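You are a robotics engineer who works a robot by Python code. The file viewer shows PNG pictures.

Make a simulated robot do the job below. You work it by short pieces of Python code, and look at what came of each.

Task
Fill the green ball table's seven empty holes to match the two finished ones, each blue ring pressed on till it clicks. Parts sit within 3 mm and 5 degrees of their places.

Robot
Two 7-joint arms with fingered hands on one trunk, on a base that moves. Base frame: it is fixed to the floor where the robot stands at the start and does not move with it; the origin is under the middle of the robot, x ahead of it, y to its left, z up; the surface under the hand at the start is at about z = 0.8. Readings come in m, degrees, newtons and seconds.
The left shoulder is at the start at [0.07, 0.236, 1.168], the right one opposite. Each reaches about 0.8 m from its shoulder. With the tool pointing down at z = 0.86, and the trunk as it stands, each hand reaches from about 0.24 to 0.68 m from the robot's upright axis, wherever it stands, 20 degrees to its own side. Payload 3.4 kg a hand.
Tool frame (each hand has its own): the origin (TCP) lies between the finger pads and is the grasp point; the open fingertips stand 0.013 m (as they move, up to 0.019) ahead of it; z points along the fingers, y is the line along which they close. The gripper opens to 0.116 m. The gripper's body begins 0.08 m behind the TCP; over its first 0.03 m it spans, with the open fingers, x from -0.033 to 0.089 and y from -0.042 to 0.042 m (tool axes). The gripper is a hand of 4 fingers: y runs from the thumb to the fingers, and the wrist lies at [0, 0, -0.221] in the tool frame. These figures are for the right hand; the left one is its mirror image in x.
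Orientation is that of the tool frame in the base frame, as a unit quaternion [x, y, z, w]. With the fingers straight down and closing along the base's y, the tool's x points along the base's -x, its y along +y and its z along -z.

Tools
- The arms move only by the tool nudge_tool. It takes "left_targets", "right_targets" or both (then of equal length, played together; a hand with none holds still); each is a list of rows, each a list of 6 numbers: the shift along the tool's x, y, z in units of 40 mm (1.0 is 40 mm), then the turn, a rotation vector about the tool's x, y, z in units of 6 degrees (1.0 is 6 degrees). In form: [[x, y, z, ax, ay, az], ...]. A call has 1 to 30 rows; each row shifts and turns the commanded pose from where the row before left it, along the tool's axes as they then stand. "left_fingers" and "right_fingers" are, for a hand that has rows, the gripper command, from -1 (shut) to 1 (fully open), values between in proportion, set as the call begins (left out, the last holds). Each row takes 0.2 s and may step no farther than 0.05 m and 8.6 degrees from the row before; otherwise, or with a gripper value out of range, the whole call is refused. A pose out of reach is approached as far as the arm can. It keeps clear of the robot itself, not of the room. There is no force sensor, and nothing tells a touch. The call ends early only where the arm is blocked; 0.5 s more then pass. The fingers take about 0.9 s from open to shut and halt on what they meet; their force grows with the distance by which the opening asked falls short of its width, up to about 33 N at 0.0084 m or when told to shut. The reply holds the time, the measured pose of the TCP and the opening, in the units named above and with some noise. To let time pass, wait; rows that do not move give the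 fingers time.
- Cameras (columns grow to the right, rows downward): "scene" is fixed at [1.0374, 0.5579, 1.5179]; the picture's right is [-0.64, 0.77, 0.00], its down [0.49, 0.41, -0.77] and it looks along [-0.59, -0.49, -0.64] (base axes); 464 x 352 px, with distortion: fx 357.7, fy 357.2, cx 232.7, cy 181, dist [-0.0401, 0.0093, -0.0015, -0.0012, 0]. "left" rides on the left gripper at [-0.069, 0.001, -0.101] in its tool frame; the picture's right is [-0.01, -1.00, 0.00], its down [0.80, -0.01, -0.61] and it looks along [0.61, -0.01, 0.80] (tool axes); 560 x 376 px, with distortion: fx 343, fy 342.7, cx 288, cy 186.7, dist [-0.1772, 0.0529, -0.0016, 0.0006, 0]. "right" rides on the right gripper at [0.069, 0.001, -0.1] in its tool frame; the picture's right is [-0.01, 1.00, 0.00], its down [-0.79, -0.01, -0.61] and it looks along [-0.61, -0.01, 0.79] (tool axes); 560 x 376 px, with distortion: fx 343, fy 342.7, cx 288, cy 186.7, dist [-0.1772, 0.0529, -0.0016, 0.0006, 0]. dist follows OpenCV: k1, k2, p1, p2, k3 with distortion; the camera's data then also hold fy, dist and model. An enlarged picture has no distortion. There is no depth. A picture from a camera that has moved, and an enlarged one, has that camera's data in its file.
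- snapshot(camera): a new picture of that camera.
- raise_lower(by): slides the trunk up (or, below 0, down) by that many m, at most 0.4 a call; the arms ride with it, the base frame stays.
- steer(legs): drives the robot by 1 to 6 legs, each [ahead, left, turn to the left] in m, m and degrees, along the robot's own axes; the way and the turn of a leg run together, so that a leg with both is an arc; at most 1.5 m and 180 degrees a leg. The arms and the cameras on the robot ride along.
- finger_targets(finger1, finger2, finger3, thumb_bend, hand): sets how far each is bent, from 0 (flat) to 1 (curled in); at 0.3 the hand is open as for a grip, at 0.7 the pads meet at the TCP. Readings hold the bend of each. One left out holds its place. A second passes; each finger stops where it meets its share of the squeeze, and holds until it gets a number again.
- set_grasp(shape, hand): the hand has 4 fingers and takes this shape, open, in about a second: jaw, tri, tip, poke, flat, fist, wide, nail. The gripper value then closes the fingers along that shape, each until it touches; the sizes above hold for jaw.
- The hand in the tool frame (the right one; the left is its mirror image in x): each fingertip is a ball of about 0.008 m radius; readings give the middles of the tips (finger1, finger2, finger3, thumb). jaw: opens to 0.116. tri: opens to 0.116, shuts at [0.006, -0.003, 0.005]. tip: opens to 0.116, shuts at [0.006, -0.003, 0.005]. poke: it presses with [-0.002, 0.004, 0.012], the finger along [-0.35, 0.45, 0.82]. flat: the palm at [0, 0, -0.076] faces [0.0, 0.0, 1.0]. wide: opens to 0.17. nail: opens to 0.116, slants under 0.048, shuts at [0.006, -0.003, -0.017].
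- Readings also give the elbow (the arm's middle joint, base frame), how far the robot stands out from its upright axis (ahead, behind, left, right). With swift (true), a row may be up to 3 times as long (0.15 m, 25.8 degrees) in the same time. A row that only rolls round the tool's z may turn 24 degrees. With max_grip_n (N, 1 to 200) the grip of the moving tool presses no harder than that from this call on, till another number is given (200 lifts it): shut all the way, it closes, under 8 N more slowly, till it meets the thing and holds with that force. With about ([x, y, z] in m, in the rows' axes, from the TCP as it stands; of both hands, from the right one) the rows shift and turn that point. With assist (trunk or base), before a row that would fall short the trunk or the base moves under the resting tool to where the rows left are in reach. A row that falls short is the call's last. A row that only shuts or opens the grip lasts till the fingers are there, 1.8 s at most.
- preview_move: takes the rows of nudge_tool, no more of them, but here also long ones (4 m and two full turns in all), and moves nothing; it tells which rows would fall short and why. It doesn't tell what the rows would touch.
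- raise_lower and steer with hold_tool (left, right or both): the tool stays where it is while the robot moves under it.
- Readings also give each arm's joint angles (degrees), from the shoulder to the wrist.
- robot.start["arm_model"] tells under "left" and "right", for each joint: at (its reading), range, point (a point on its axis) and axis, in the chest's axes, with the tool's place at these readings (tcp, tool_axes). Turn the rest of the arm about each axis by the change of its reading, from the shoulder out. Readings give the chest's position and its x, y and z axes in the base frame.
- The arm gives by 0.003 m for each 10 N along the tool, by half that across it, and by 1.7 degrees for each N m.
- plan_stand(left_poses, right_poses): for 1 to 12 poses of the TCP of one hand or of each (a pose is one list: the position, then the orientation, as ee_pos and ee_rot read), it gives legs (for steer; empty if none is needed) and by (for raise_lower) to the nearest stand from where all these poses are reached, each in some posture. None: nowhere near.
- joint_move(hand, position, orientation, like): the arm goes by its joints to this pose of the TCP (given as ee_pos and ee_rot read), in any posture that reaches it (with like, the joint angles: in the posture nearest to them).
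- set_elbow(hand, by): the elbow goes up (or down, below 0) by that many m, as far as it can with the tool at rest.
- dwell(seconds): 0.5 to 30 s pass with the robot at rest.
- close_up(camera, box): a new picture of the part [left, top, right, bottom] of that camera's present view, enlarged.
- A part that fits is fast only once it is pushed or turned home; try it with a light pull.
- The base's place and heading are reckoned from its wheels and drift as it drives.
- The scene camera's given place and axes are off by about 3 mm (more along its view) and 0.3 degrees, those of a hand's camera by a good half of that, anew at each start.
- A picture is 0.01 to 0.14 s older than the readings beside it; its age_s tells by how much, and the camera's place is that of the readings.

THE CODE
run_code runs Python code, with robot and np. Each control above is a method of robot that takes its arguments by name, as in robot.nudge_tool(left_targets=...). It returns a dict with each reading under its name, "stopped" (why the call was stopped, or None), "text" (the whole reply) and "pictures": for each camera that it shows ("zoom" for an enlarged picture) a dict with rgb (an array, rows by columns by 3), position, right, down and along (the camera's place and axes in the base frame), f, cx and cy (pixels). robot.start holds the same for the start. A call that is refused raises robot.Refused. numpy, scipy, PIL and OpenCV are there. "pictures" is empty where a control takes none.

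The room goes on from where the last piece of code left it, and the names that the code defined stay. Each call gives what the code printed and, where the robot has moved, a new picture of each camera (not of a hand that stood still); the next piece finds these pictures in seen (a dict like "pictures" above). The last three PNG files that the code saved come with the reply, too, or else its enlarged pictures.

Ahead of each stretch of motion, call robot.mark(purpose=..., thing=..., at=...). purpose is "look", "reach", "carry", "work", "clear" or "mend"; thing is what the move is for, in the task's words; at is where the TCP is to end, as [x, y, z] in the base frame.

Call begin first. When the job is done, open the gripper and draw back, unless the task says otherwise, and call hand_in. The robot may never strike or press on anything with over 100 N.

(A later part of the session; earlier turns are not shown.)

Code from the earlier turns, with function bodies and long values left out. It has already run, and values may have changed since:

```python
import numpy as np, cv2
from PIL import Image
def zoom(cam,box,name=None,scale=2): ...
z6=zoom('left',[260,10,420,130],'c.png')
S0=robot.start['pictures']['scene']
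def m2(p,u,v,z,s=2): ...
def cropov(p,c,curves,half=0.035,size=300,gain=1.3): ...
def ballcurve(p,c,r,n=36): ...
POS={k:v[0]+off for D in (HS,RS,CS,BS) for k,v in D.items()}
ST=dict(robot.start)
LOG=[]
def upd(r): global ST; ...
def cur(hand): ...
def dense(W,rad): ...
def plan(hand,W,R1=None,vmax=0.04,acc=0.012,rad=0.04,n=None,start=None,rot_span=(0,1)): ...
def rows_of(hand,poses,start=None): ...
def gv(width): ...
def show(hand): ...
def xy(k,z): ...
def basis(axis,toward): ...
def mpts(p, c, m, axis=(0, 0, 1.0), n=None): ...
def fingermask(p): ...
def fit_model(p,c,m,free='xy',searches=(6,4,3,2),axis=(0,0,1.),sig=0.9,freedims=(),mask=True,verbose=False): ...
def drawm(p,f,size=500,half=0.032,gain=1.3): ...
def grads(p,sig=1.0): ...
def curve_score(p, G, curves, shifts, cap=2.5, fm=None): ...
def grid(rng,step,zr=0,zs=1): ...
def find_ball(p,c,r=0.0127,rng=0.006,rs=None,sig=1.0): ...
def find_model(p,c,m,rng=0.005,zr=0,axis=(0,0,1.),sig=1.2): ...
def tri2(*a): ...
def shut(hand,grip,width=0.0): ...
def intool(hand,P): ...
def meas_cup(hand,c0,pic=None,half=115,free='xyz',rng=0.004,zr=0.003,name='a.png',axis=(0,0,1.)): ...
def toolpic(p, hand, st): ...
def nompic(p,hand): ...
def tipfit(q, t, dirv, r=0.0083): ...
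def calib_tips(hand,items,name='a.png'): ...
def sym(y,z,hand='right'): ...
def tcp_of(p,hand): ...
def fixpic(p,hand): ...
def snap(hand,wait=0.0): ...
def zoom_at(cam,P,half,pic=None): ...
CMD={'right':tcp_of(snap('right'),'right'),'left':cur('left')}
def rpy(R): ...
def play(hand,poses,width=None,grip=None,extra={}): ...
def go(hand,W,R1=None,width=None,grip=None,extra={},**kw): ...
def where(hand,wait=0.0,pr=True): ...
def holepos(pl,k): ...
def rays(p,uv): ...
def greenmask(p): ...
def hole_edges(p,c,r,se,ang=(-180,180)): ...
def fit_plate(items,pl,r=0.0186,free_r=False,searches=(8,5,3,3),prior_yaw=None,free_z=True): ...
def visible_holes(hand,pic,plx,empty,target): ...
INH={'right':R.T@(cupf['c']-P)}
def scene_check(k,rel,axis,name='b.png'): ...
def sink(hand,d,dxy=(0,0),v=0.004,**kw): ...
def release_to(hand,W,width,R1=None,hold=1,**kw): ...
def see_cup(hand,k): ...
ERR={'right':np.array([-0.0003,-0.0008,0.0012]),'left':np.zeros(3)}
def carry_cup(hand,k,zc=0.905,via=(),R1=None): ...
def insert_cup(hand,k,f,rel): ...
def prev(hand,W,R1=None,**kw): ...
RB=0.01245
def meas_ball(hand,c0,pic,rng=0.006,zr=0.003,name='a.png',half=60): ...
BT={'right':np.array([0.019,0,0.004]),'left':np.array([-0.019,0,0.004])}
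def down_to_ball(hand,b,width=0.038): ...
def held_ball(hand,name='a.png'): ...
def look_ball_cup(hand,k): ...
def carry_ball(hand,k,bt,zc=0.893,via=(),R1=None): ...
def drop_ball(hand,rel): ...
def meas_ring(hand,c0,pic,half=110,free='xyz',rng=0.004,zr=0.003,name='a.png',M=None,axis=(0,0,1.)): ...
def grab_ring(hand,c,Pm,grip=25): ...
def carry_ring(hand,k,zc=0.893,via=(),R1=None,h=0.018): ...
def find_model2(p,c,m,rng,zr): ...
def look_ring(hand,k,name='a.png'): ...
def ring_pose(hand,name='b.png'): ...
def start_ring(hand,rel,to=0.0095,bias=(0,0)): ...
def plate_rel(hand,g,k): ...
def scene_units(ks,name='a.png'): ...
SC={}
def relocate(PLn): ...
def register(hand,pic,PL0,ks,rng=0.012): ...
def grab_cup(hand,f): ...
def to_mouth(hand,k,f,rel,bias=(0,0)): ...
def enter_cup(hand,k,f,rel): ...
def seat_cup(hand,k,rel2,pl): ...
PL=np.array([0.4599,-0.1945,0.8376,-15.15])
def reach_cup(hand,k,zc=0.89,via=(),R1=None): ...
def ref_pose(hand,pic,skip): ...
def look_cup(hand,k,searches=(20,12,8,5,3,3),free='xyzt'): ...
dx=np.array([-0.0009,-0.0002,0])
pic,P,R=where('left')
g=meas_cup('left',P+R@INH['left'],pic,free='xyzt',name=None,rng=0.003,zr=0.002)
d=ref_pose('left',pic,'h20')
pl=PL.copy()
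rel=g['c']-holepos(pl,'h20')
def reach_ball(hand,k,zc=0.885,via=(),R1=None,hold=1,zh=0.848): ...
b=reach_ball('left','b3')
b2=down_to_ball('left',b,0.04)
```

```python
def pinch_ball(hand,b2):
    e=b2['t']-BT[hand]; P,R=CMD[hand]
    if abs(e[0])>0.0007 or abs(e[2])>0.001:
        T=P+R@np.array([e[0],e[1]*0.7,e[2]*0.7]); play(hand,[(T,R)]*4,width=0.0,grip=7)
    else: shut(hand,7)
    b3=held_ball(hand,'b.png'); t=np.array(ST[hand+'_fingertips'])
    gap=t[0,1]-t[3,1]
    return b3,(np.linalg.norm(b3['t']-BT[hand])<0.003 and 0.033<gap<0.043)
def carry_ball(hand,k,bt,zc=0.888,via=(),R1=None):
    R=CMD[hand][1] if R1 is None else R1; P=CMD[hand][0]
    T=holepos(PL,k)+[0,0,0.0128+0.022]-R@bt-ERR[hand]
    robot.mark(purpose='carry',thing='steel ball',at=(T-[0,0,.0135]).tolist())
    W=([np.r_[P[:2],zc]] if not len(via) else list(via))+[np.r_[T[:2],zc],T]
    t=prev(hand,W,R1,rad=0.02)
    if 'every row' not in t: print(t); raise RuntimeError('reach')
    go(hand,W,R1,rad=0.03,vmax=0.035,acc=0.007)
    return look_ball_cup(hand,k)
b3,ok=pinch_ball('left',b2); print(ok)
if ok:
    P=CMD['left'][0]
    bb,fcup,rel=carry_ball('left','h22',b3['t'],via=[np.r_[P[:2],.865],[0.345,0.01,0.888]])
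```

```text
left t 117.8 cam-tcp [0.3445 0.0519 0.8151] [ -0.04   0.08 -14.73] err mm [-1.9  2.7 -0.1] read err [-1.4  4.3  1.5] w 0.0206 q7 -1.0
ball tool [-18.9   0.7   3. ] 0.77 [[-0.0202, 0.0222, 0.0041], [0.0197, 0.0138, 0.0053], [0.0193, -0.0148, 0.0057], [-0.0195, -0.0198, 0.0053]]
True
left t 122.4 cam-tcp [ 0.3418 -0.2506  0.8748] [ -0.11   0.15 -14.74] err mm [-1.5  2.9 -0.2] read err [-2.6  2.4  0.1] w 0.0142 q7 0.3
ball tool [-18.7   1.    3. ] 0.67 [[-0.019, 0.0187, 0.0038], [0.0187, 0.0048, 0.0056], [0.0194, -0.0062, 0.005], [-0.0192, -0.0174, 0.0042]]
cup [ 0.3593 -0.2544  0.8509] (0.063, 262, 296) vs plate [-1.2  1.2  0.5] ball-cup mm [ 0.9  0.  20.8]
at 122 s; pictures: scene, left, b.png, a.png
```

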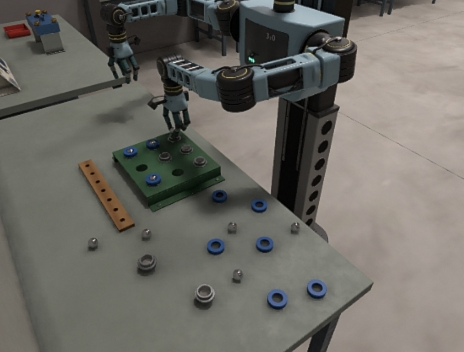

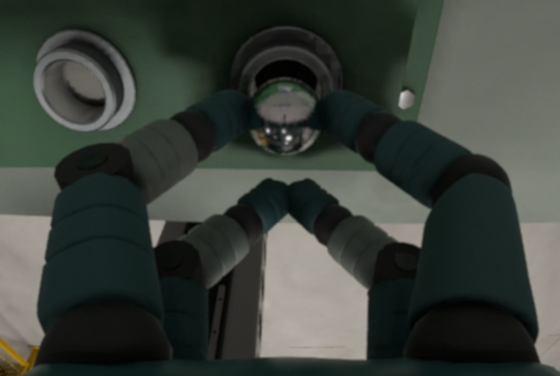

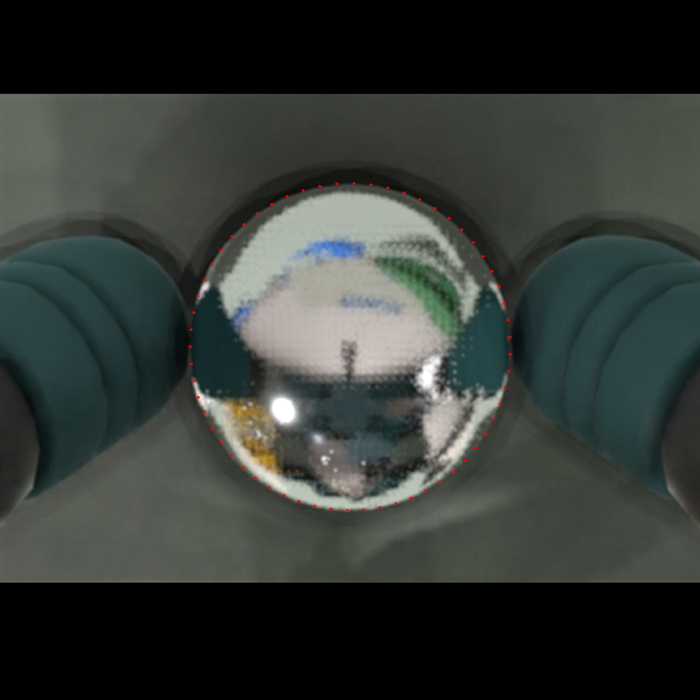

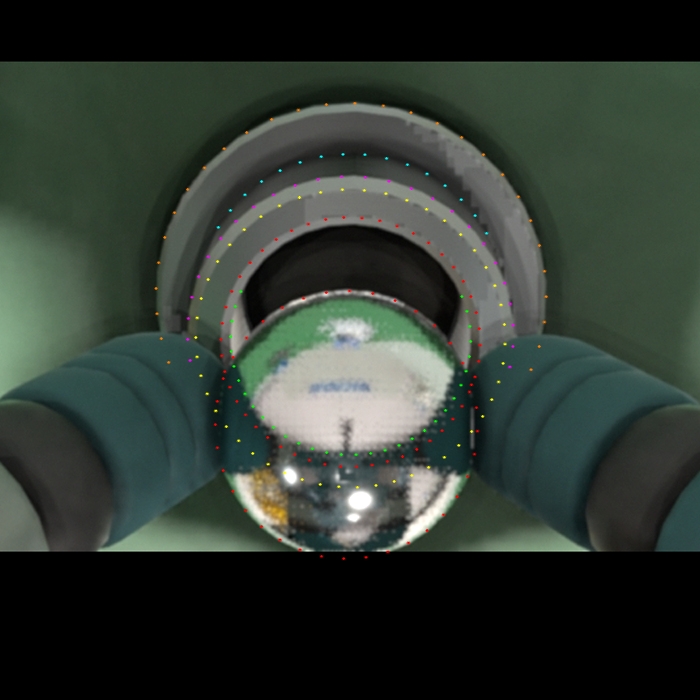

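```python
def put_ball(hand,bb,fcup,rel):
    P=CMD[hand][0]; h=0.0085+max(0,0.004-bb['t'][2]); T=P-np.r_[rel[:2],rel[2]-h]
    go(hand,[np.r_[T[:2],T[2]+0.006],T],vmax=0.005,acc=0.003,rad=0.003)
    shut(hand,7,0.04)
    pic,P,R=where(hand)
    p=zoom_at(hand,fcup['c'],100,pic); cb,_,s=find_ball(p,fcup['c']-[0,0,.006],RB,0.004)
    Image.fromarray(cropov(p,fcup['c'],[],0.035,500,1.6)).save('c.png')
    print('ball in cup',((cb-fcup['c'])*1000).round(1),round(s,2)); return np.linalg.norm((cb-fcup['c'])[:2])<0.003 and s>0.45
ok=put_ball('left',bb,fcup,rel)
if ok: b=reach_ball('left','b5',hold=0,via=[[0.42,0.05,0.885]])
```

```text
left t 125.0 cam-tcp [ 0.3416 -0.2526  0.8633] [ -0.17   0.08 -14.71] err mm [-0.8  0.9 -0.4] read err [-1.   3.6  1.1] w 0.0403 q7 0.2
ball in cup [-1.1 -2.6 -6. ] 0.73
left t 129.8 cam-tcp [0.4043 0.2809 0.847 ] [ -0.13   0.04 -14.73] err mm [-2.2  2.1 -1. ] read err [-1.4  3.1  0.3] w 0.0397 q7 -58.4
b5 [0.4231 0.2748 0.8125] [0.4231 0.2748 0.8125] 0.81 vs guess [-0.4 -1.1  0. ]
at 130 s; pictures: scene, left, c.png, a.png
```

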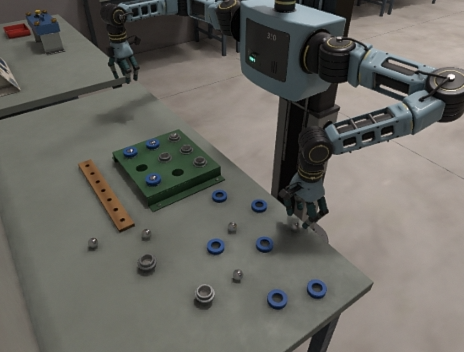

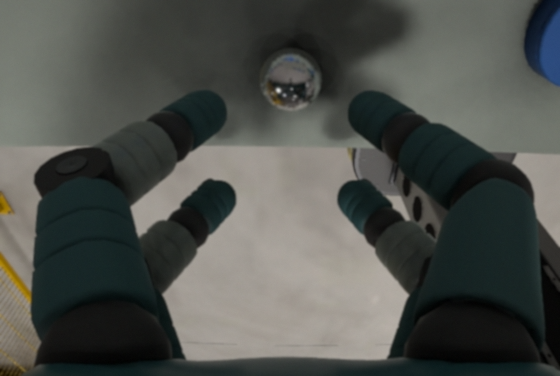

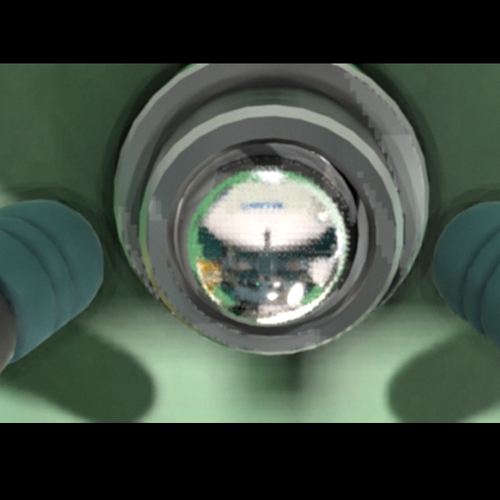

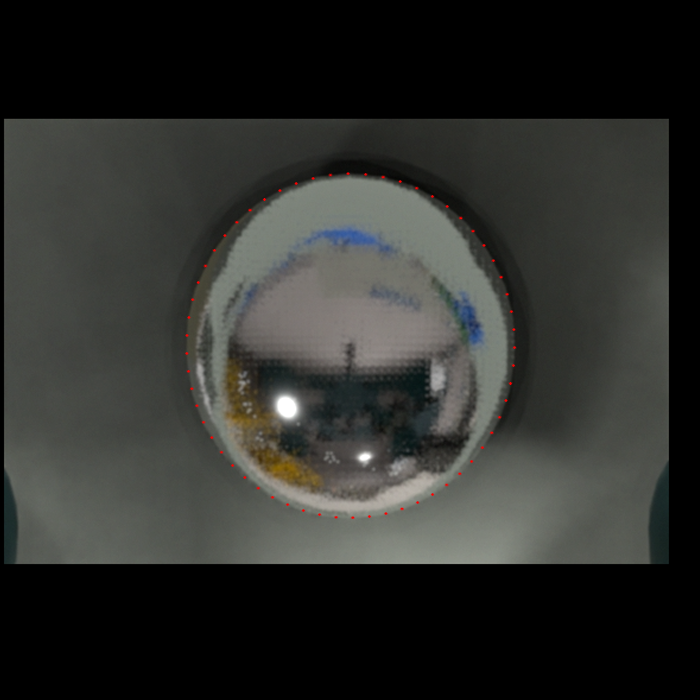

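```python
def put_ball(hand,bb,fcup,rel):
    P=CMD[hand][0]; h=0.0085+max(0,0.004-bb['t'][2]); T=P-np.r_[rel[:2],rel[2]-h]
    go(hand,[np.r_[T[:2],T[2]+0.006],T],vmax=0.005,acc=0.003,rad=0.003)
    shut(hand,7,0.04)
    pic,P,R=where(hand)
    g=meas_cup(hand,fcup['c'],pic,half=110,name=None,rng=0.004,zr=0.002); p=g['p']
    cb,_,s=find_ball(p,g['c']-[0,0,.006],RB,0.004)
    Image.fromarray(cropov(p,g['c'],[],0.035,500,1.6)).save('c.png')
    print('ball in cup',((cb-g['c'])*1000).round(1),round(s,2)); return np.linalg.norm((cb-g['c'])[:2])<0.003 and s>0.45
def ball_job(hand,b,k,via=None):
    b2=down_to_ball(hand,b,0.04); e=b2['t']-BT[hand]
    if b2['s']<0.6 or np.abs(e).max()>0.003: print('check pre-grasp'); return None
    b3,ok=pinch_ball(hand,b2)
    if not ok: print('check hold'); return None
    P=CMD[hand][0]
    return carry_ball(hand,k,b3['t'],via=() if via is None else [np.r_[P[:2],via[0]]]+via[1:])
out=ball_job('left',b,'h21',via=[0.875,[0.425,0.15,0.888]])
```

```text
left t 131.3 cam-tcp [0.4052 0.2797 0.8181] [ -0.15   0.1  -14.81] err mm [-1.8  2.1  1.1] read err [-0.4  3.   1.3] w 0.0397 q7 -56.4
ball tool [-20.5   0.5   5.5] 0.63 world [0.4251 0.2749 0.8126] [[-0.0182, 0.0272, 0.0045], [0.0192, 0.0275, 0.0049], [0.0193, -0.0287, 0.0052], [-0.0198, -0.0283, 0.005]]
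left t 132.7 cam-tcp [0.4063 0.2799 0.8156] [ -0.12   0.04 -14.77] err mm [-2.2  2.4 -0. ] read err [-1.6  2.3  2.5] w 0.0172 q7 -56.4
ball tool [-17.5   0.2   4. ] 0.78 [[-0.0195, 0.0207, 0.0046], [0.0187, 0.0129, 0.0039], [0.0185, -0.0085, 0.0044], [-0.0191, -0.0201, 0.0053]]
left t 138.0 cam-tcp [ 0.3655 -0.1691  0.8759] [ -0.2   -0.03 -14.71] err mm [-1.6  2.2 -0.1] read err [-1.8  2.8  1. ] w 0.0002 q7 2.5
ball tool [-25.8  -0.    0.5] 0.25 [[-0.0196, 0.0069, 0.0039], [0.0189, 0.0061, 0.0051], [0.0185, -0.0058, 0.0051], [-0.0188, -0.0042, 0.0037]]
cup [ 0.3833 -0.1734  0.8506] (0.046, 254, 265) vs plate [0.6 0.1 0.2] ball-cup mm [ 7.1 -2.2 24.8]
at 138 s; pictures: scene, left, b.png, a.png
```

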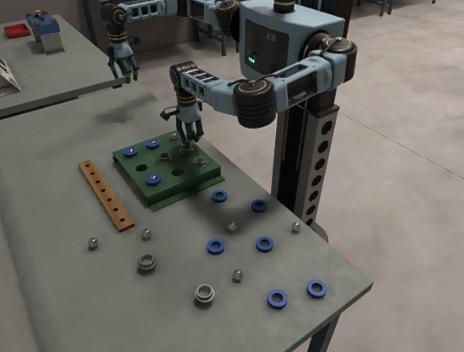

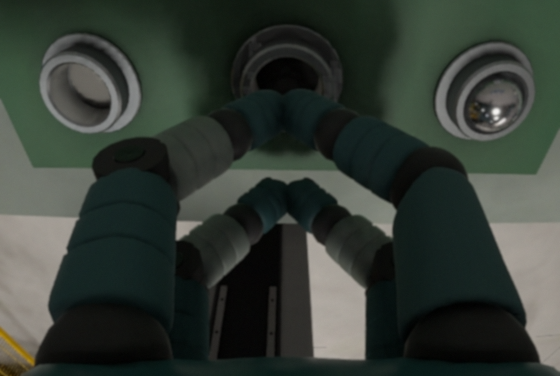

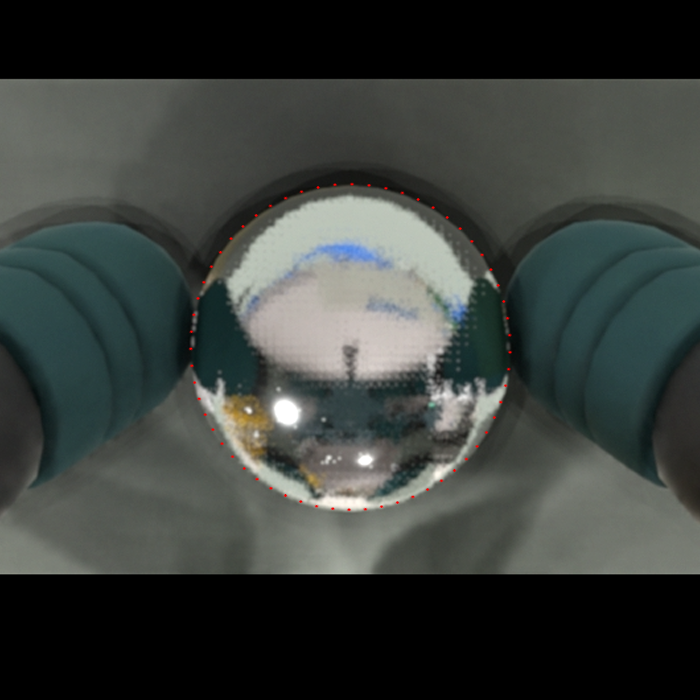

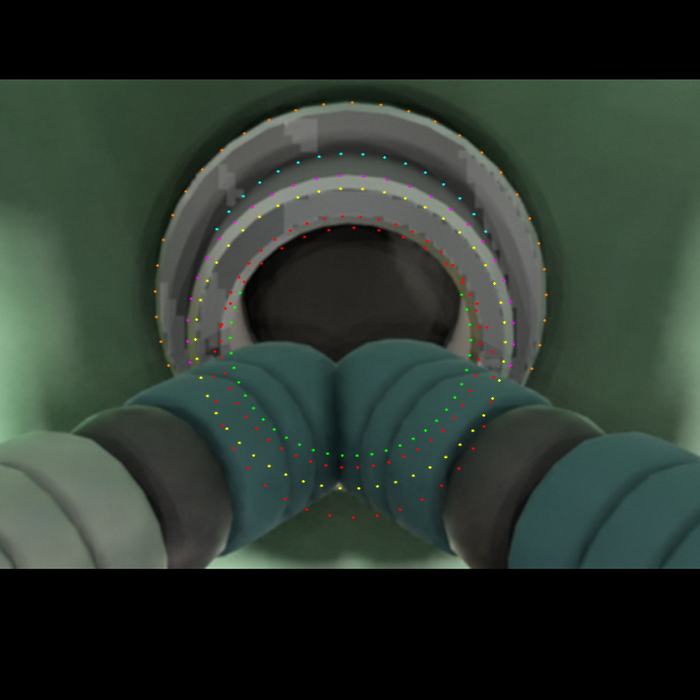

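```python
def scene_ball(k,rng=0.02,name='a.png'):
    p=zoom_at('scene',SC[k],38,S0); c,_,s=find_ball(p,SC[k],RB,rng); print(k,'moved mm',((c-SC[k])*1000).round(1),round(s,2))
    Image.fromarray(cropov(p,SC[k],[ballcurve(p,c,RB),ballcurve(p,SC[k],RB)],0.05,700,1.5)).save(name); return c
c=scene_ball('b5')
for l in LOG[-12:]: print(l['time'],l['left_grip_width'],l['left_bend'],np.array(l['left_fingertips'])[:,1]*1000)
```

```text
b5 moved mm [-1.3  1.   0. ] 0.71
110.6 0.0128 [0.64, 0.62, 0.65, 0.67] [ 16.1  18.9 -15.3 -11.2]
111.8 0.0126 [0.64, 0.62, 0.65, 0.67] [ 16.1  18.9 -15.3 -11.2]
114.9 0.0414 [0.56, 0.56, 0.56, 0.56] [ 27.2  28.4 -28.1 -28.4]
116.4 0.0414 [0.56, 0.56, 0.56, 0.56] [ 27.2  28.4 -28.1 -28.4]
117.8 0.0206 [0.61, 0.66, 0.66, 0.62] [ 22.2  13.8 -14.8 -19.8]
122.4 0.0142 [0.62, 0.71, 0.71, 0.62] [ 18.7   4.8  -6.2 -17.4]
123.8 0.0135 [0.63, 0.71, 0.71, 0.62] [ 18.7   4.8  -6.2 -18.2]
125.0 0.0403 [0.56, 0.56, 0.56, 0.56] [ 29.1  27.6 -28.7 -28.3]
129.8 0.0397 [0.56, 0.56, 0.56, 0.56] [ 27.2  27.5 -28.7 -28.3]
131.3 0.0397 [0.56, 0.56, 0.56, 0.56] [ 27.2  27.5 -28.7 -28.3]
132.7 0.0172 [0.61, 0.67, 0.69, 0.63] [ 20.7  12.9  -8.5 -20.1]
138.0 0.0002 [0.7, 0.71, 0.71, 0.7] [ 6.9  6.1 -5.8 -4.2]
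at 138 s; pictures: a.png
```

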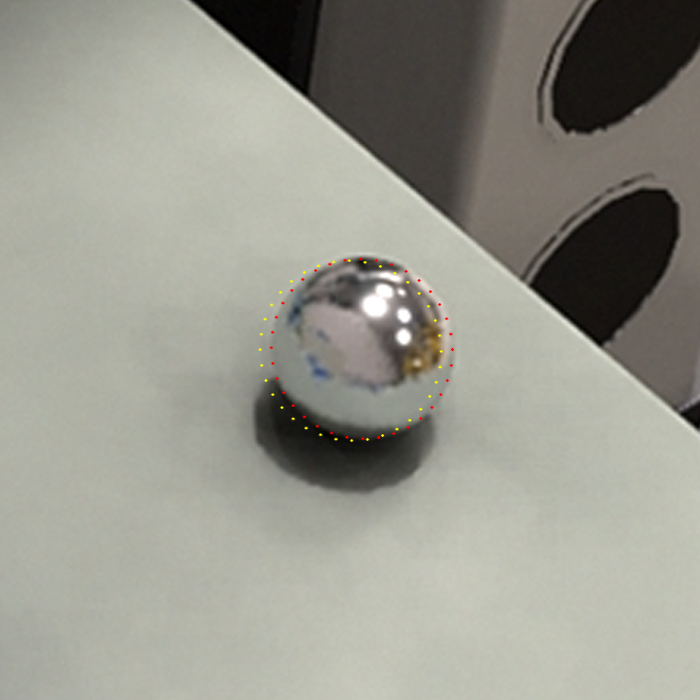

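```python
SC['b5']=c; relocate(PL)
def gap(hand): t=np.array(ST[hand+'_fingertips']); return t[0,1]-t[3,1]
def pinch_ball(hand,b2):
    e=b2['t']-BT[hand]; P,R=CMD[hand]; T=P
    if abs(e[0])>0.0009 or abs(e[2])>0.0012: T=P+R@np.array([e[0],e[1],e[2]])*0.7
    play(hand,[(T,R)]*7,width=0.0,grip=7); print('gap',gap(hand))
    for i in range(2):
        if gap(hand)>0.0388: upd(robot.dwell(seconds=0.5)); print('gap',gap(hand))
    b3=held_ball(hand,'b.png')
    return b3,(np.linalg.norm(b3['t']-BT[hand])<0.003 and 0.032<gap(hand)<0.0388)
b=reach_ball('left','b4',hold=0)
b2=down_to_ball('left',b,0.04); e=b2['t']-BT['left']
if b2['s']>0.6 and np.abs(e).max()<0.003:
    b3,ok=pinch_ball('left',b2); print(ok)
```

```text
left t 141.1 cam-tcp [0.5139 0.1517 0.8479] [ -0.08   0.11 -14.71] err mm [ 0.1  3.3 -0.1] read err [-1.2  2.5  1.3] w 0.038 q7 -43.0
b4 [0.5328 0.1449 0.8125] [0.5326 0.1449 0.812 ] 0.8 vs guess [ 1.8 -0.5 -0.5]
left t 143.1 cam-tcp [0.5122 0.1497 0.8151] [ -0.16   0.07 -14.75] err mm [-2.   3.2 -0.7] read err [-3.   4.7  0.4] w 0.038 q7 -42.3
ball tool [-18.8  -0.7   4. ] 0.9 world [0.5302 0.1442 0.8111] [[-0.0193, 0.0282, 0.0058], [0.02, 0.0279, 0.0048], [0.0183, -0.0271, 0.0048], [-0.0186, -0.0279, 0.0045]]
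gap 0.0365
left t 145.3 cam-tcp [0.512  0.1496 0.8146] [ -0.16   0.1  -14.74] err mm [-2.3  3.1 -1.2] read err [-3.1  4.6 -0. ] w 0.0143 q7 -42.2
ball tool [-19.5   1.2   2.5] 0.66 [[-0.0189, 0.0196, 0.0036], [0.019, 0.0062, 0.004], [0.0186, -0.0058, 0.0041], [-0.0198, -0.0169, 0.0036]]
True
at 145 s; pictures: scene, left, a.png, b.png
```

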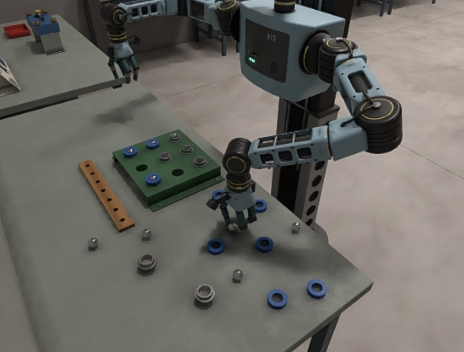

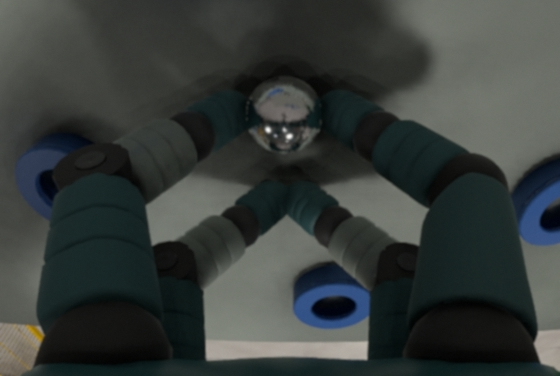

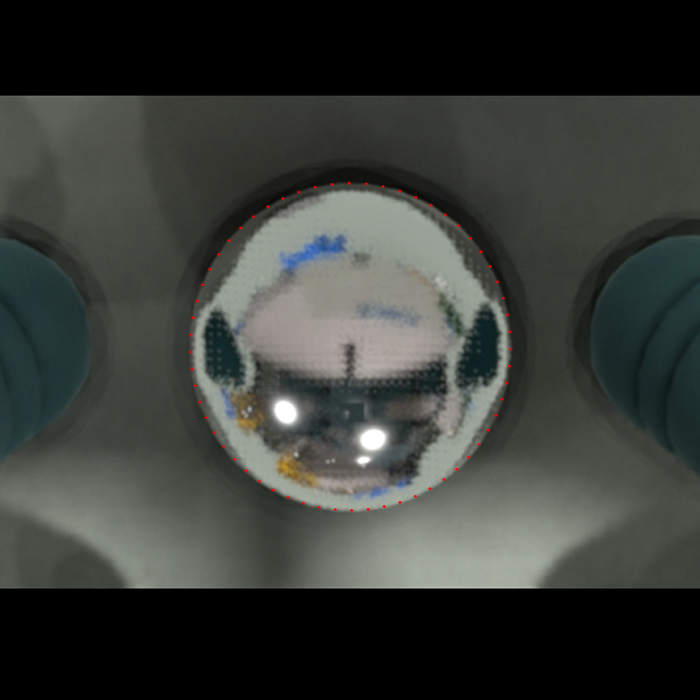

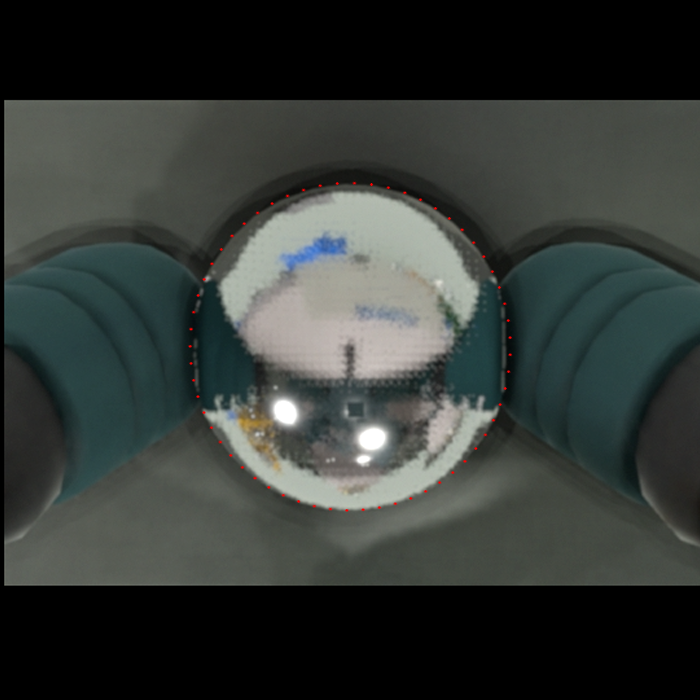

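```python
def deliver_ball(hand,k,b3,via=None):
    P=CMD[hand][0]
    bb,fcup,rel=carry_ball(hand,k,b3['t'],via=() if via is None else [np.r_[P[:2],via[0]]]+via[1:])
    if bb['s']>0.45 and 0.032<gap(hand)<0.04 and np.linalg.norm(rel[:2])<0.005 and fcup['q'][1]>170:
        return put_ball(hand,bb,fcup,rel)
    print('check before drop'); return False
ok=deliver_ball('left','h21',b3)
if ok:
    b=reach_ball('left','b5',hold=0,via=[[0.42,0.08,0.885]])
```

```text
left t 149.3 cam-tcp [ 0.3615 -0.1699  0.8748] [ -0.18   0.21 -14.81] err mm [-3.3  1.8  0.3] read err [-3.4  2.7  0.7] w 0.0144 q7 3.1
ball tool [-19.1   1.3   3.5] 0.62 [[-0.0189, 0.0196, 0.0036], [0.019, 0.0062, 0.004], [0.0186, -0.0058, 0.0041], [-0.0198, -0.0169, 0.0036]]
cup [ 0.3822 -0.175   0.8515] (0.065, 299, 332) vs plate [-0.5 -1.4  1.1] ball-cup mm [-1.9  1.5 19.7]
left t 152.0 cam-tcp [ 0.3656 -0.1705  0.8624] [ -0.1    0.03 -14.82] err mm [-1.   2.7 -1.4] read err [-2.5  3.1 -0.7] w 0.0415 q7 2.5
ball in cup [-1.   0.2 -6. ] 0.72
left t 155.7 cam-tcp [0.4029 0.2828 0.8488] [ -0.18   0.12 -14.75] err mm [-2.2  3.   0.8] read err [-2.   4.2  3.9] w 0.0416 q7 -59.1
b5 [0.4206 0.2761 0.8125] [0.4198 0.2764 0.8095] 0.76 vs guess [-2.4 -0.4 -3. ]
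at 156 s; pictures: scene, left, c.png, a.png
```

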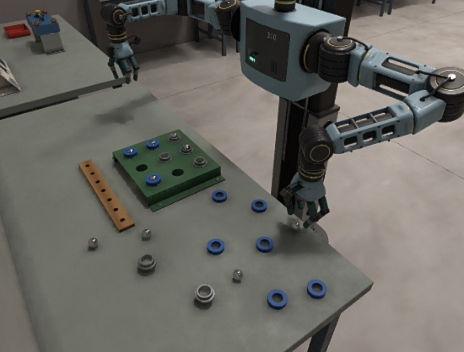

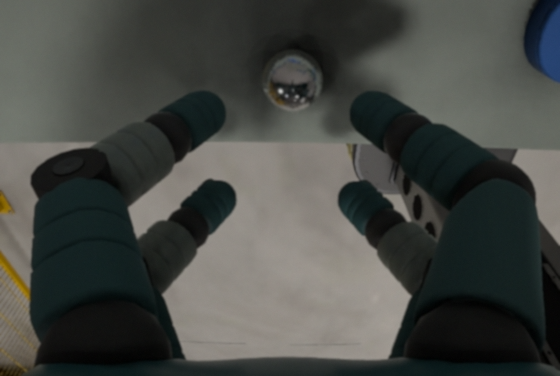

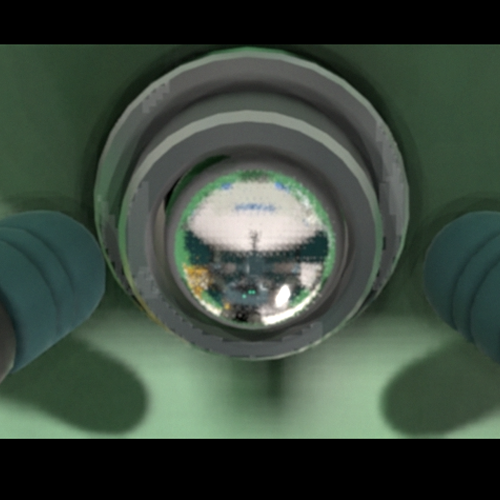

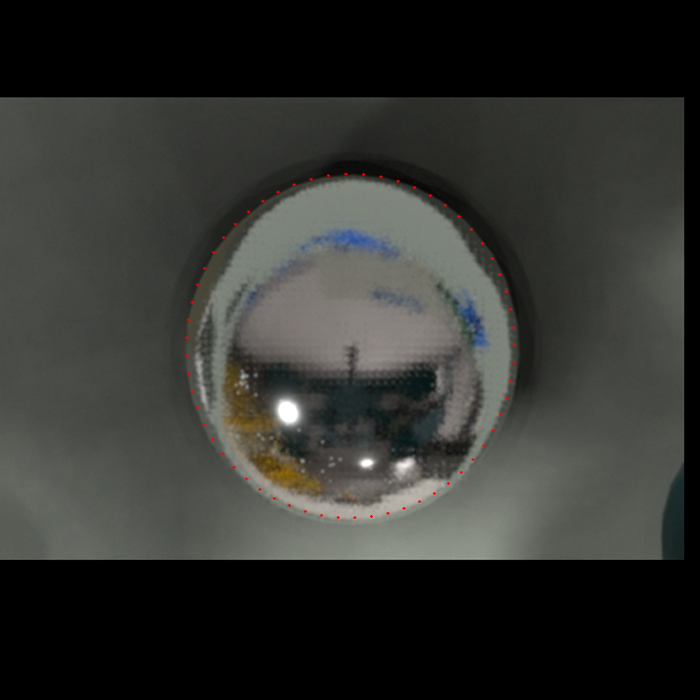

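```python
b['c']=b['cz']+(b['c']-b['cz'])*0.3
b2=down_to_ball('left',b,0.04); e=b2['t']-BT['left']; ok=False
if b2['s']>0.6 and np.abs(e[:2]).max()<0.0025 and abs(e[2])<0.003:
    b3,ok=pinch_ball('left',b2); print(ok)
if ok: ok=deliver_ball('left','h20',b3,via=[0.875,[0.425,0.15,0.885]])
```

```text
left t 157.2 cam-tcp [0.4033 0.2817 0.8151] [ -0.21   0.1  -14.72] err mm [-1.   3.6  0.4] read err [-0.9  3.4  0.4] w 0.0416 q7 -56.5
ball tool [-19.   -0.1   3. ] 0.82 world [0.4217 0.2767 0.8121] [[-0.019, 0.0283, 0.0035], [0.0187, 0.0282, 0.004], [0.0184, -0.0283, 0.0039], [-0.0191, -0.0285, 0.0044]]
gap 0.0373
left t 160.1 cam-tcp [0.4032 0.2818 0.8148] [ -0.23   0.14 -14.71] err mm [-1.2  3.7  0.1] read err [-1.1  3.4 -0. ] w 0.0149 q7 -56.5
ball tool [-19.4   1.3   2. ] 0.68 [[-0.0195, 0.0205, 0.0042], [0.0184, 0.0058, 0.0042], [0.0198, -0.0055, 0.0049], [-0.0186, -0.0168, 0.004]]
True
left t 164.2 cam-tcp [ 0.3858 -0.088   0.8748] [ -0.14   0.14 -14.63] err mm [-1.3  1.8  0.8] read err [-2.3  2.7  0.8] w 0.0127 q7 0.3
ball tool [-19.5   1.5   2.5] 0.63 [[-0.0195, 0.0205, 0.0042], [0.0179, 0.0058, 0.0043], [0.0181, -0.0053, 0.0053], [-0.0186, -0.0168, 0.004]]
cup [ 0.4048 -0.0923  0.8513] (0.057, 286, 318) vs plate [-0.1 -0.7  0.9] ball-cup mm [ 0.2  0.8 20.9]
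left t 166.6 cam-tcp [ 0.3847 -0.0887  0.8609] [ -0.12   0.03 -14.83] err mm [-2.2  1.9 -2.2] read err [-2.6  2.2 -0.4] w 0.0408 q7 0.4
ball in cup [-0.8  0.4 -6. ] 0.72
at 167 s; pictures: scene, left, b.png, a.png, c.png
```

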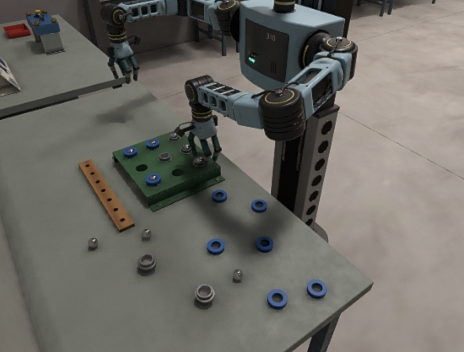

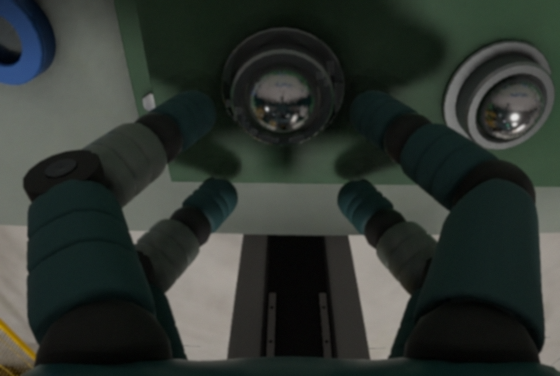

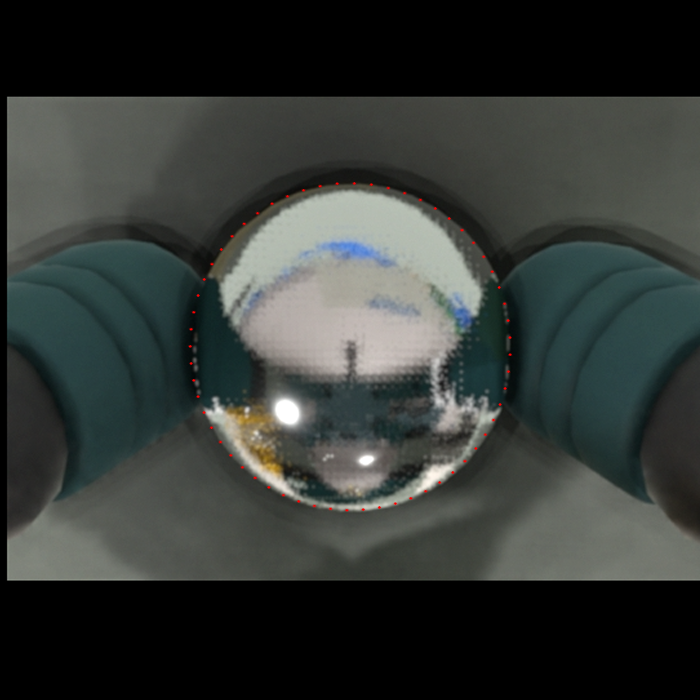

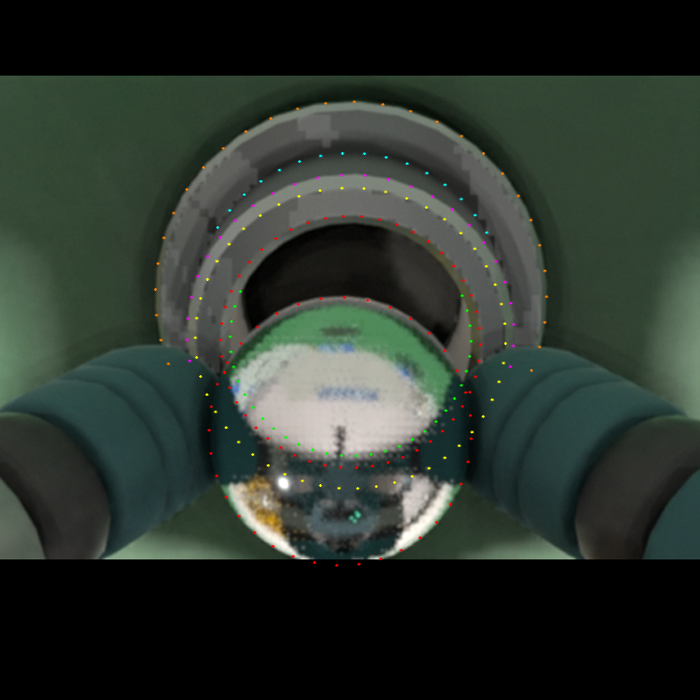

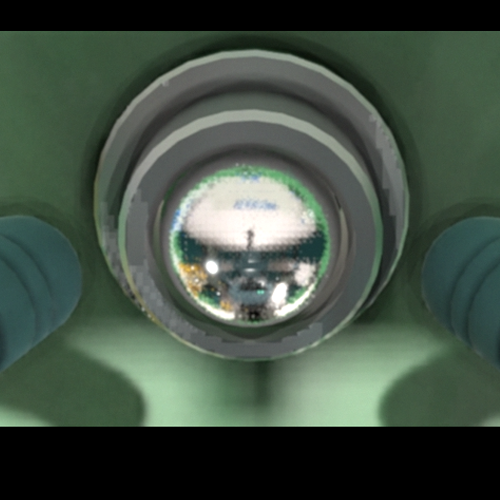

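```python
ERR['left']=np.array([-0.0016,0.0024,0.0002])
def fetch_ball(hand,kb,k,via=(),via2=None,hold=0,R1=None):
    b=reach_ball(hand,kb,hold=hold,via=via,R1=R1)
    if b['s']<0.6 or np.linalg.norm((b['cz']-POS[kb])[:2])>0.0058: print('check ball'); return False
    b['c']=b['cz']+(b['c']-b['cz'])*0.5
    b2=down_to_ball(hand,b,0.04); e=b2['t']-BT[hand]
    if not(b2['s']>0.6 and np.abs(e[:2]).max()<0.0028 and abs(e[2])<0.003): print('check pre-grasp'); globals()['b2']=b2; return False
    b3,ok=pinch_ball(hand,b2); globals()['b3']=b3
    if not ok: print('check hold'); return False
    return deliver_ball(hand,k,b3,via2)
ok=fetch_ball('left','b6','h11'); print(ok)
```

```text
left t 170.2 cam-tcp [0.6216 0.258  0.8478] [ -0.14   0.2  -14.74] err mm [-1.2  3.2 -0.2] read err [-0.8  3.   1.2] w 0.0402 q7 -72.9
b6 [0.6417 0.2507 0.8125] [0.641  0.2509 0.8095] 0.52 vs guess [ 1.5 -1.4 -3. ]
check ball
False
at 170 s; pictures: scene, left, a.png
```

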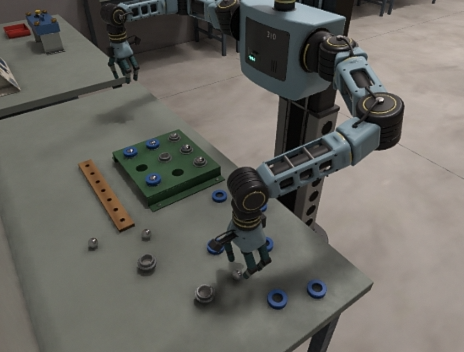

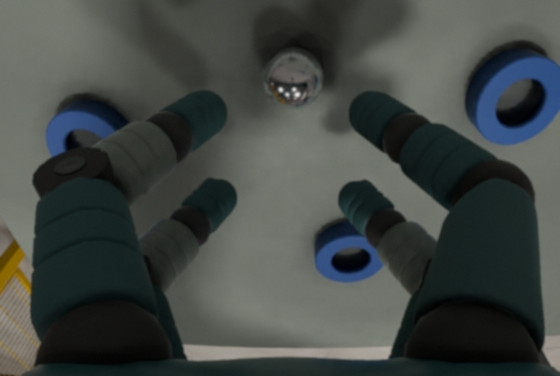

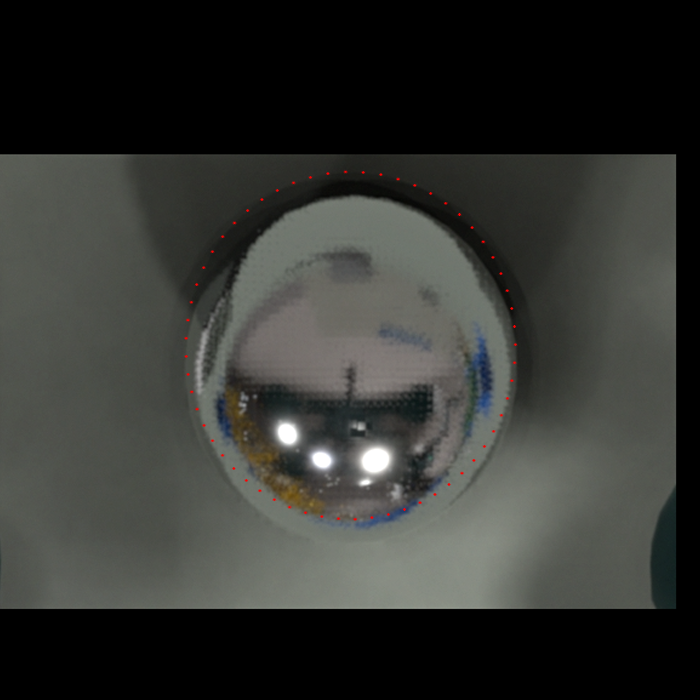

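```python
def meas_ball(hand,c0,pic,rng=0.006,zr=0.002,name='a.png',half=60):
    p=zoom_at(hand,c0,half,pic); c0=np.array(c0,float)
    G=grads(p,1.2); fm=fingermask(p); d=c0-p['position']; dn=d/np.linalg.norm(d); dzv=d/d[2]
    g=grid(rng,0.00015); best=[]
    for dz in np.arange(-zr,zr+1e-9,0.001):
        cc=c0+dzv*dz; s=curve_score(p,G,[(ballcurve(p,cc,RB,90),cc,dn)],g,2.0,fm); best.append((s.max(),cc+g[s.argmax()]))
    s,c=max(best,key=lambda x:x[0]); d=c-p['position']; dzv=d/d[2]; dn=d/np.linalg.norm(d); g=grid(0.0003,0.00005); fine=[]
    for dz in np.arange(-0.001,0.00101,0.00025):
        cc=c+dzv*dz; s=curve_score(p,G,[(ballcurve(p,cc,RB,120),cc,dn)],g,1.5,fm); fine.append((s.max(),cc+g[s.argmax()]))
    s,c=max(fine,key=lambda x:x[0]); cz=c+dzv*(c0[2]-c[2])
    if name: Image.fromarray(cropov(p,c,[ballcurve(p,c,RB,60)],0.028,700)).save(name)
    return dict(cz=cz,c=c,s=float(s),p=p)
pic,P,R=where('left')
b=meas_ball('left',POS['b6'],pic,half=66); b['P']=P; print(b['cz'],b['c'],b['s'])
```

```text
left t 170.2 cam-tcp [0.6216 0.258  0.8478] [ -0.14   0.2  -14.74] err mm [-1.2  3.2 -0.2] read err [-0.8  3.   1.2] w 0.0402 q7 -72.9
[0.6403 0.251  0.8125] [0.6398 0.2511 0.811 ] 0.5943537354469299
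at 170 s; pictures: a.png
```

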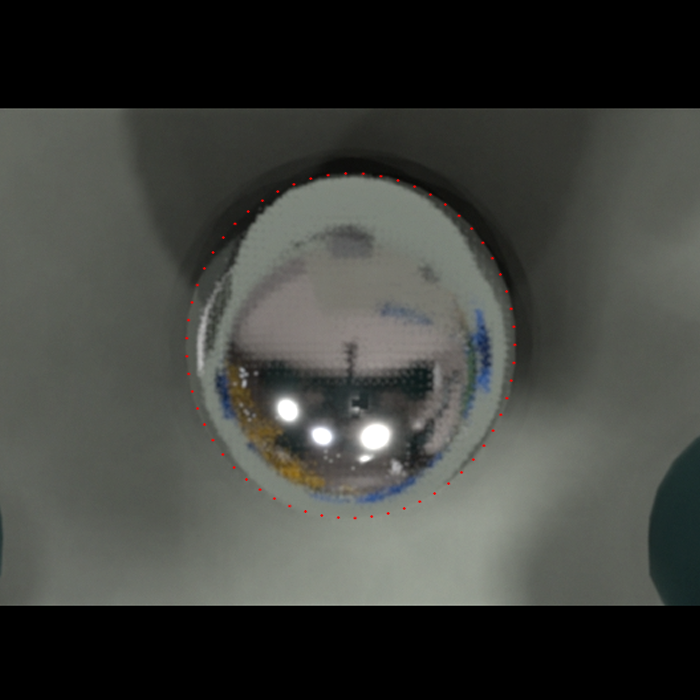

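```python
def take_ball(hand,b,k,via2=None):
    b['c']=b['cz']+(b['c']-b['cz'])*0.5
    b2=down_to_ball(hand,b,0.04); e=b2['t']-BT[hand]; globals()['b2']=b2
    if not(b2['s']>0.55 and np.abs(e[:2]).max()<0.0028 and abs(e[2])<0.003): print('check pre-grasp'); return False
    b3,ok=pinch_ball(hand,b2); globals()['b3']=b3
    if not ok: print('check hold'); return False
    return deliver_ball(hand,k,b3,via2)
ok=take_ball('left',b,'h11'); print(ok)
```

```text
left t 171.6 cam-tcp [0.6217 0.2575 0.8155] [ -0.17   0.16 -14.72] err mm [-1.4  4.7 -0.3] read err [-0.9  3.7  1.2] w 0.0402 q7 -73.3
ball tool [-18.2  -0.    5.3] 0.66 world [0.6393 0.2528 0.8102] [[-0.0188, 0.0275, 0.0046], [0.0194, 0.0281, 0.0044], [0.0192, -0.0282, 0.0053], [-0.0191, -0.0277, 0.0055]]
gap 0.0356
left t 173.7 cam-tcp [0.6211 0.2573 0.8131] [ -0.12   0.   -14.77] err mm [-1.5  4.3 -1.5] read err [-1.   4.1  0.2] w 0.0136 q7 -73.2
ball tool [-18.9   0.5   1.7] 0.65 [[-0.0193, 0.0188, 0.0046], [0.0191, 0.0054, 0.0041], [0.0193, -0.006, 0.0044], [-0.0192, -0.0168, 0.004]]
left t 178.6 cam-tcp [ 0.4421 -0.1895  0.8739] [ -0.19   0.14 -14.76] err mm [-1.   2.9 -0.1] read err [-0.5  3.4  0.4] w 0.0138 q7 -12.8
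ball tool [-19.2   0.8   1. ] 0.57 [[-0.0193, 0.0188, 0.0046], [0.0191, 0.0054, 0.0041], [0.0193, -0.006, 0.0044], [-0.0192, -0.0168, 0.004]]
cup [ 0.459  -0.1941  0.8511] (0.051, 262, 293) vs plate [-0.9  0.4  0.7] ball-cup mm [ 1.8  0.5 21.7]
left t 180.9 cam-tcp [ 0.4404 -0.1907  0.8623] [ -0.15   0.03 -14.76] err mm [-0.9  2.3 -1.4] read err [-1.9  3.1  0.1] w 0.0405 q7 -12.5
ball in cup [-0.9  0.3 -6. ] 0.74
True
at 181 s; pictures: scene, left, b.png, a.png, c.png
```

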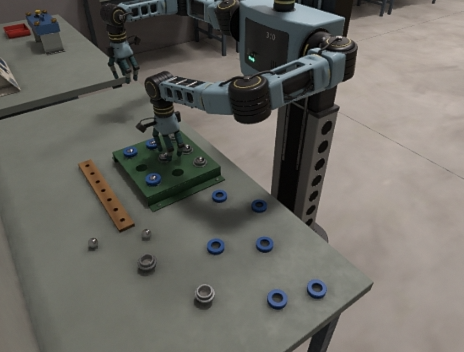

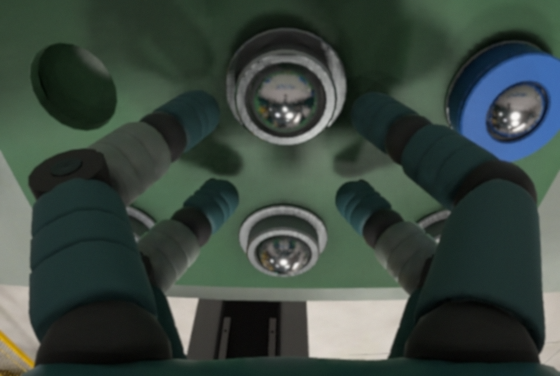

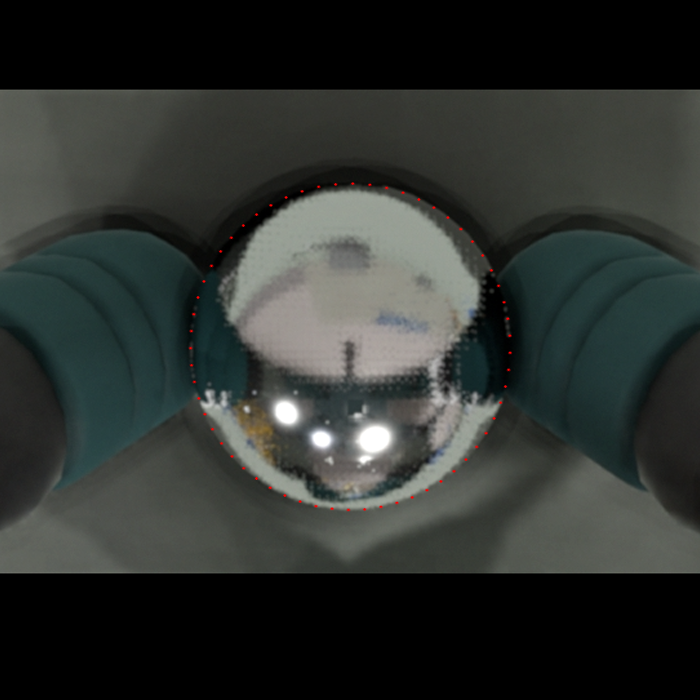

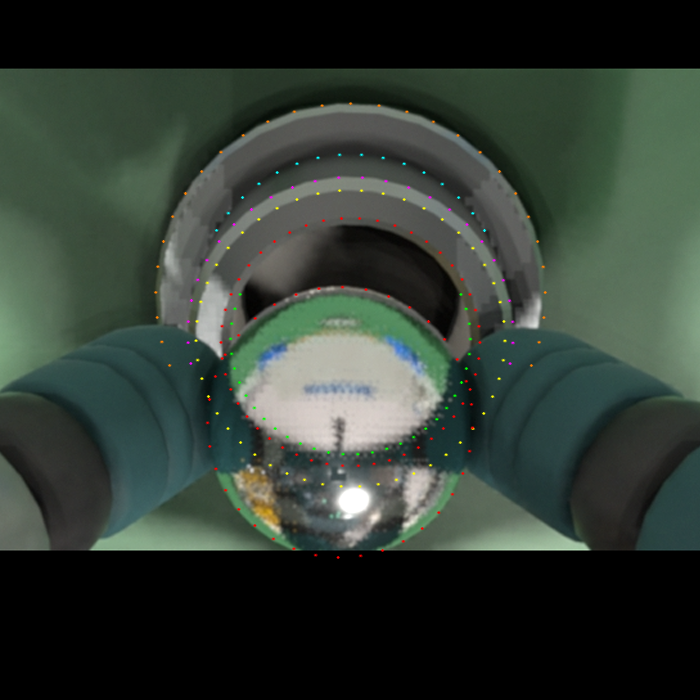

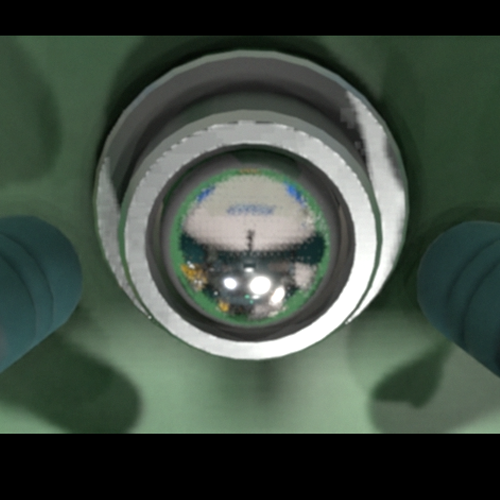

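```python
a=m2(z6,942,555,0.803); b_=m2(z6,1119,208,0.803); n=np.cross(b_-a,[0,0,1]); n/=np.linalg.norm(n); print('ring to flange edge',abs((m2(z6,842,232,0.812)-a)@n))
def reach_ring(hand,k,zc=0.885,via=(),R1=None,hold=1):
    robot.mark(purpose='reach',thing='blue ring',at=xy(k,.814).tolist())
    P=CMD[hand][0]; T=xy(k,.842)-ERR[hand]
    W=[np.r_[P[:2],zc]]+list(via)+[np.r_[T[:2],zc],T]
    t=prev(hand,W+[np.r_[T[:2],0.813]],R1,rad=0.003)
    if 'every row' not in t: print(t); raise RuntimeError('reach')
    release_to(hand,W,0.044,R1,hold=hold,rad=0.03,vmax=0.045,acc=0.01)
    pic,P,R=where(hand)
    f=meas_ring(hand,xy(k,.812),pic,half=100,rng=0.006,zr=0.003); f['P']=P; print(k,f['c'],f['q'],'vs guess',((f['c']-xy(k,.812))*1000).round(1)); return f
fr=reach_ring('left','r1',hold=0)
```

```text
ring to flange edge 0.057930918405576765
left t 183.6 cam-tcp [0.458  0.0339 0.8414] [ -0.13   0.01 -14.71] err mm [ 0.3  2.5 -0.4] read err [-0.4  3.9  0.3] w 0.0441 q7 -19.8
r1 [0.4561 0.0328 0.8107] (0.053, 182, 193) vs guess [-0.  -1.  -1.3]
at 184 s; pictures: scene, left, a.png
```

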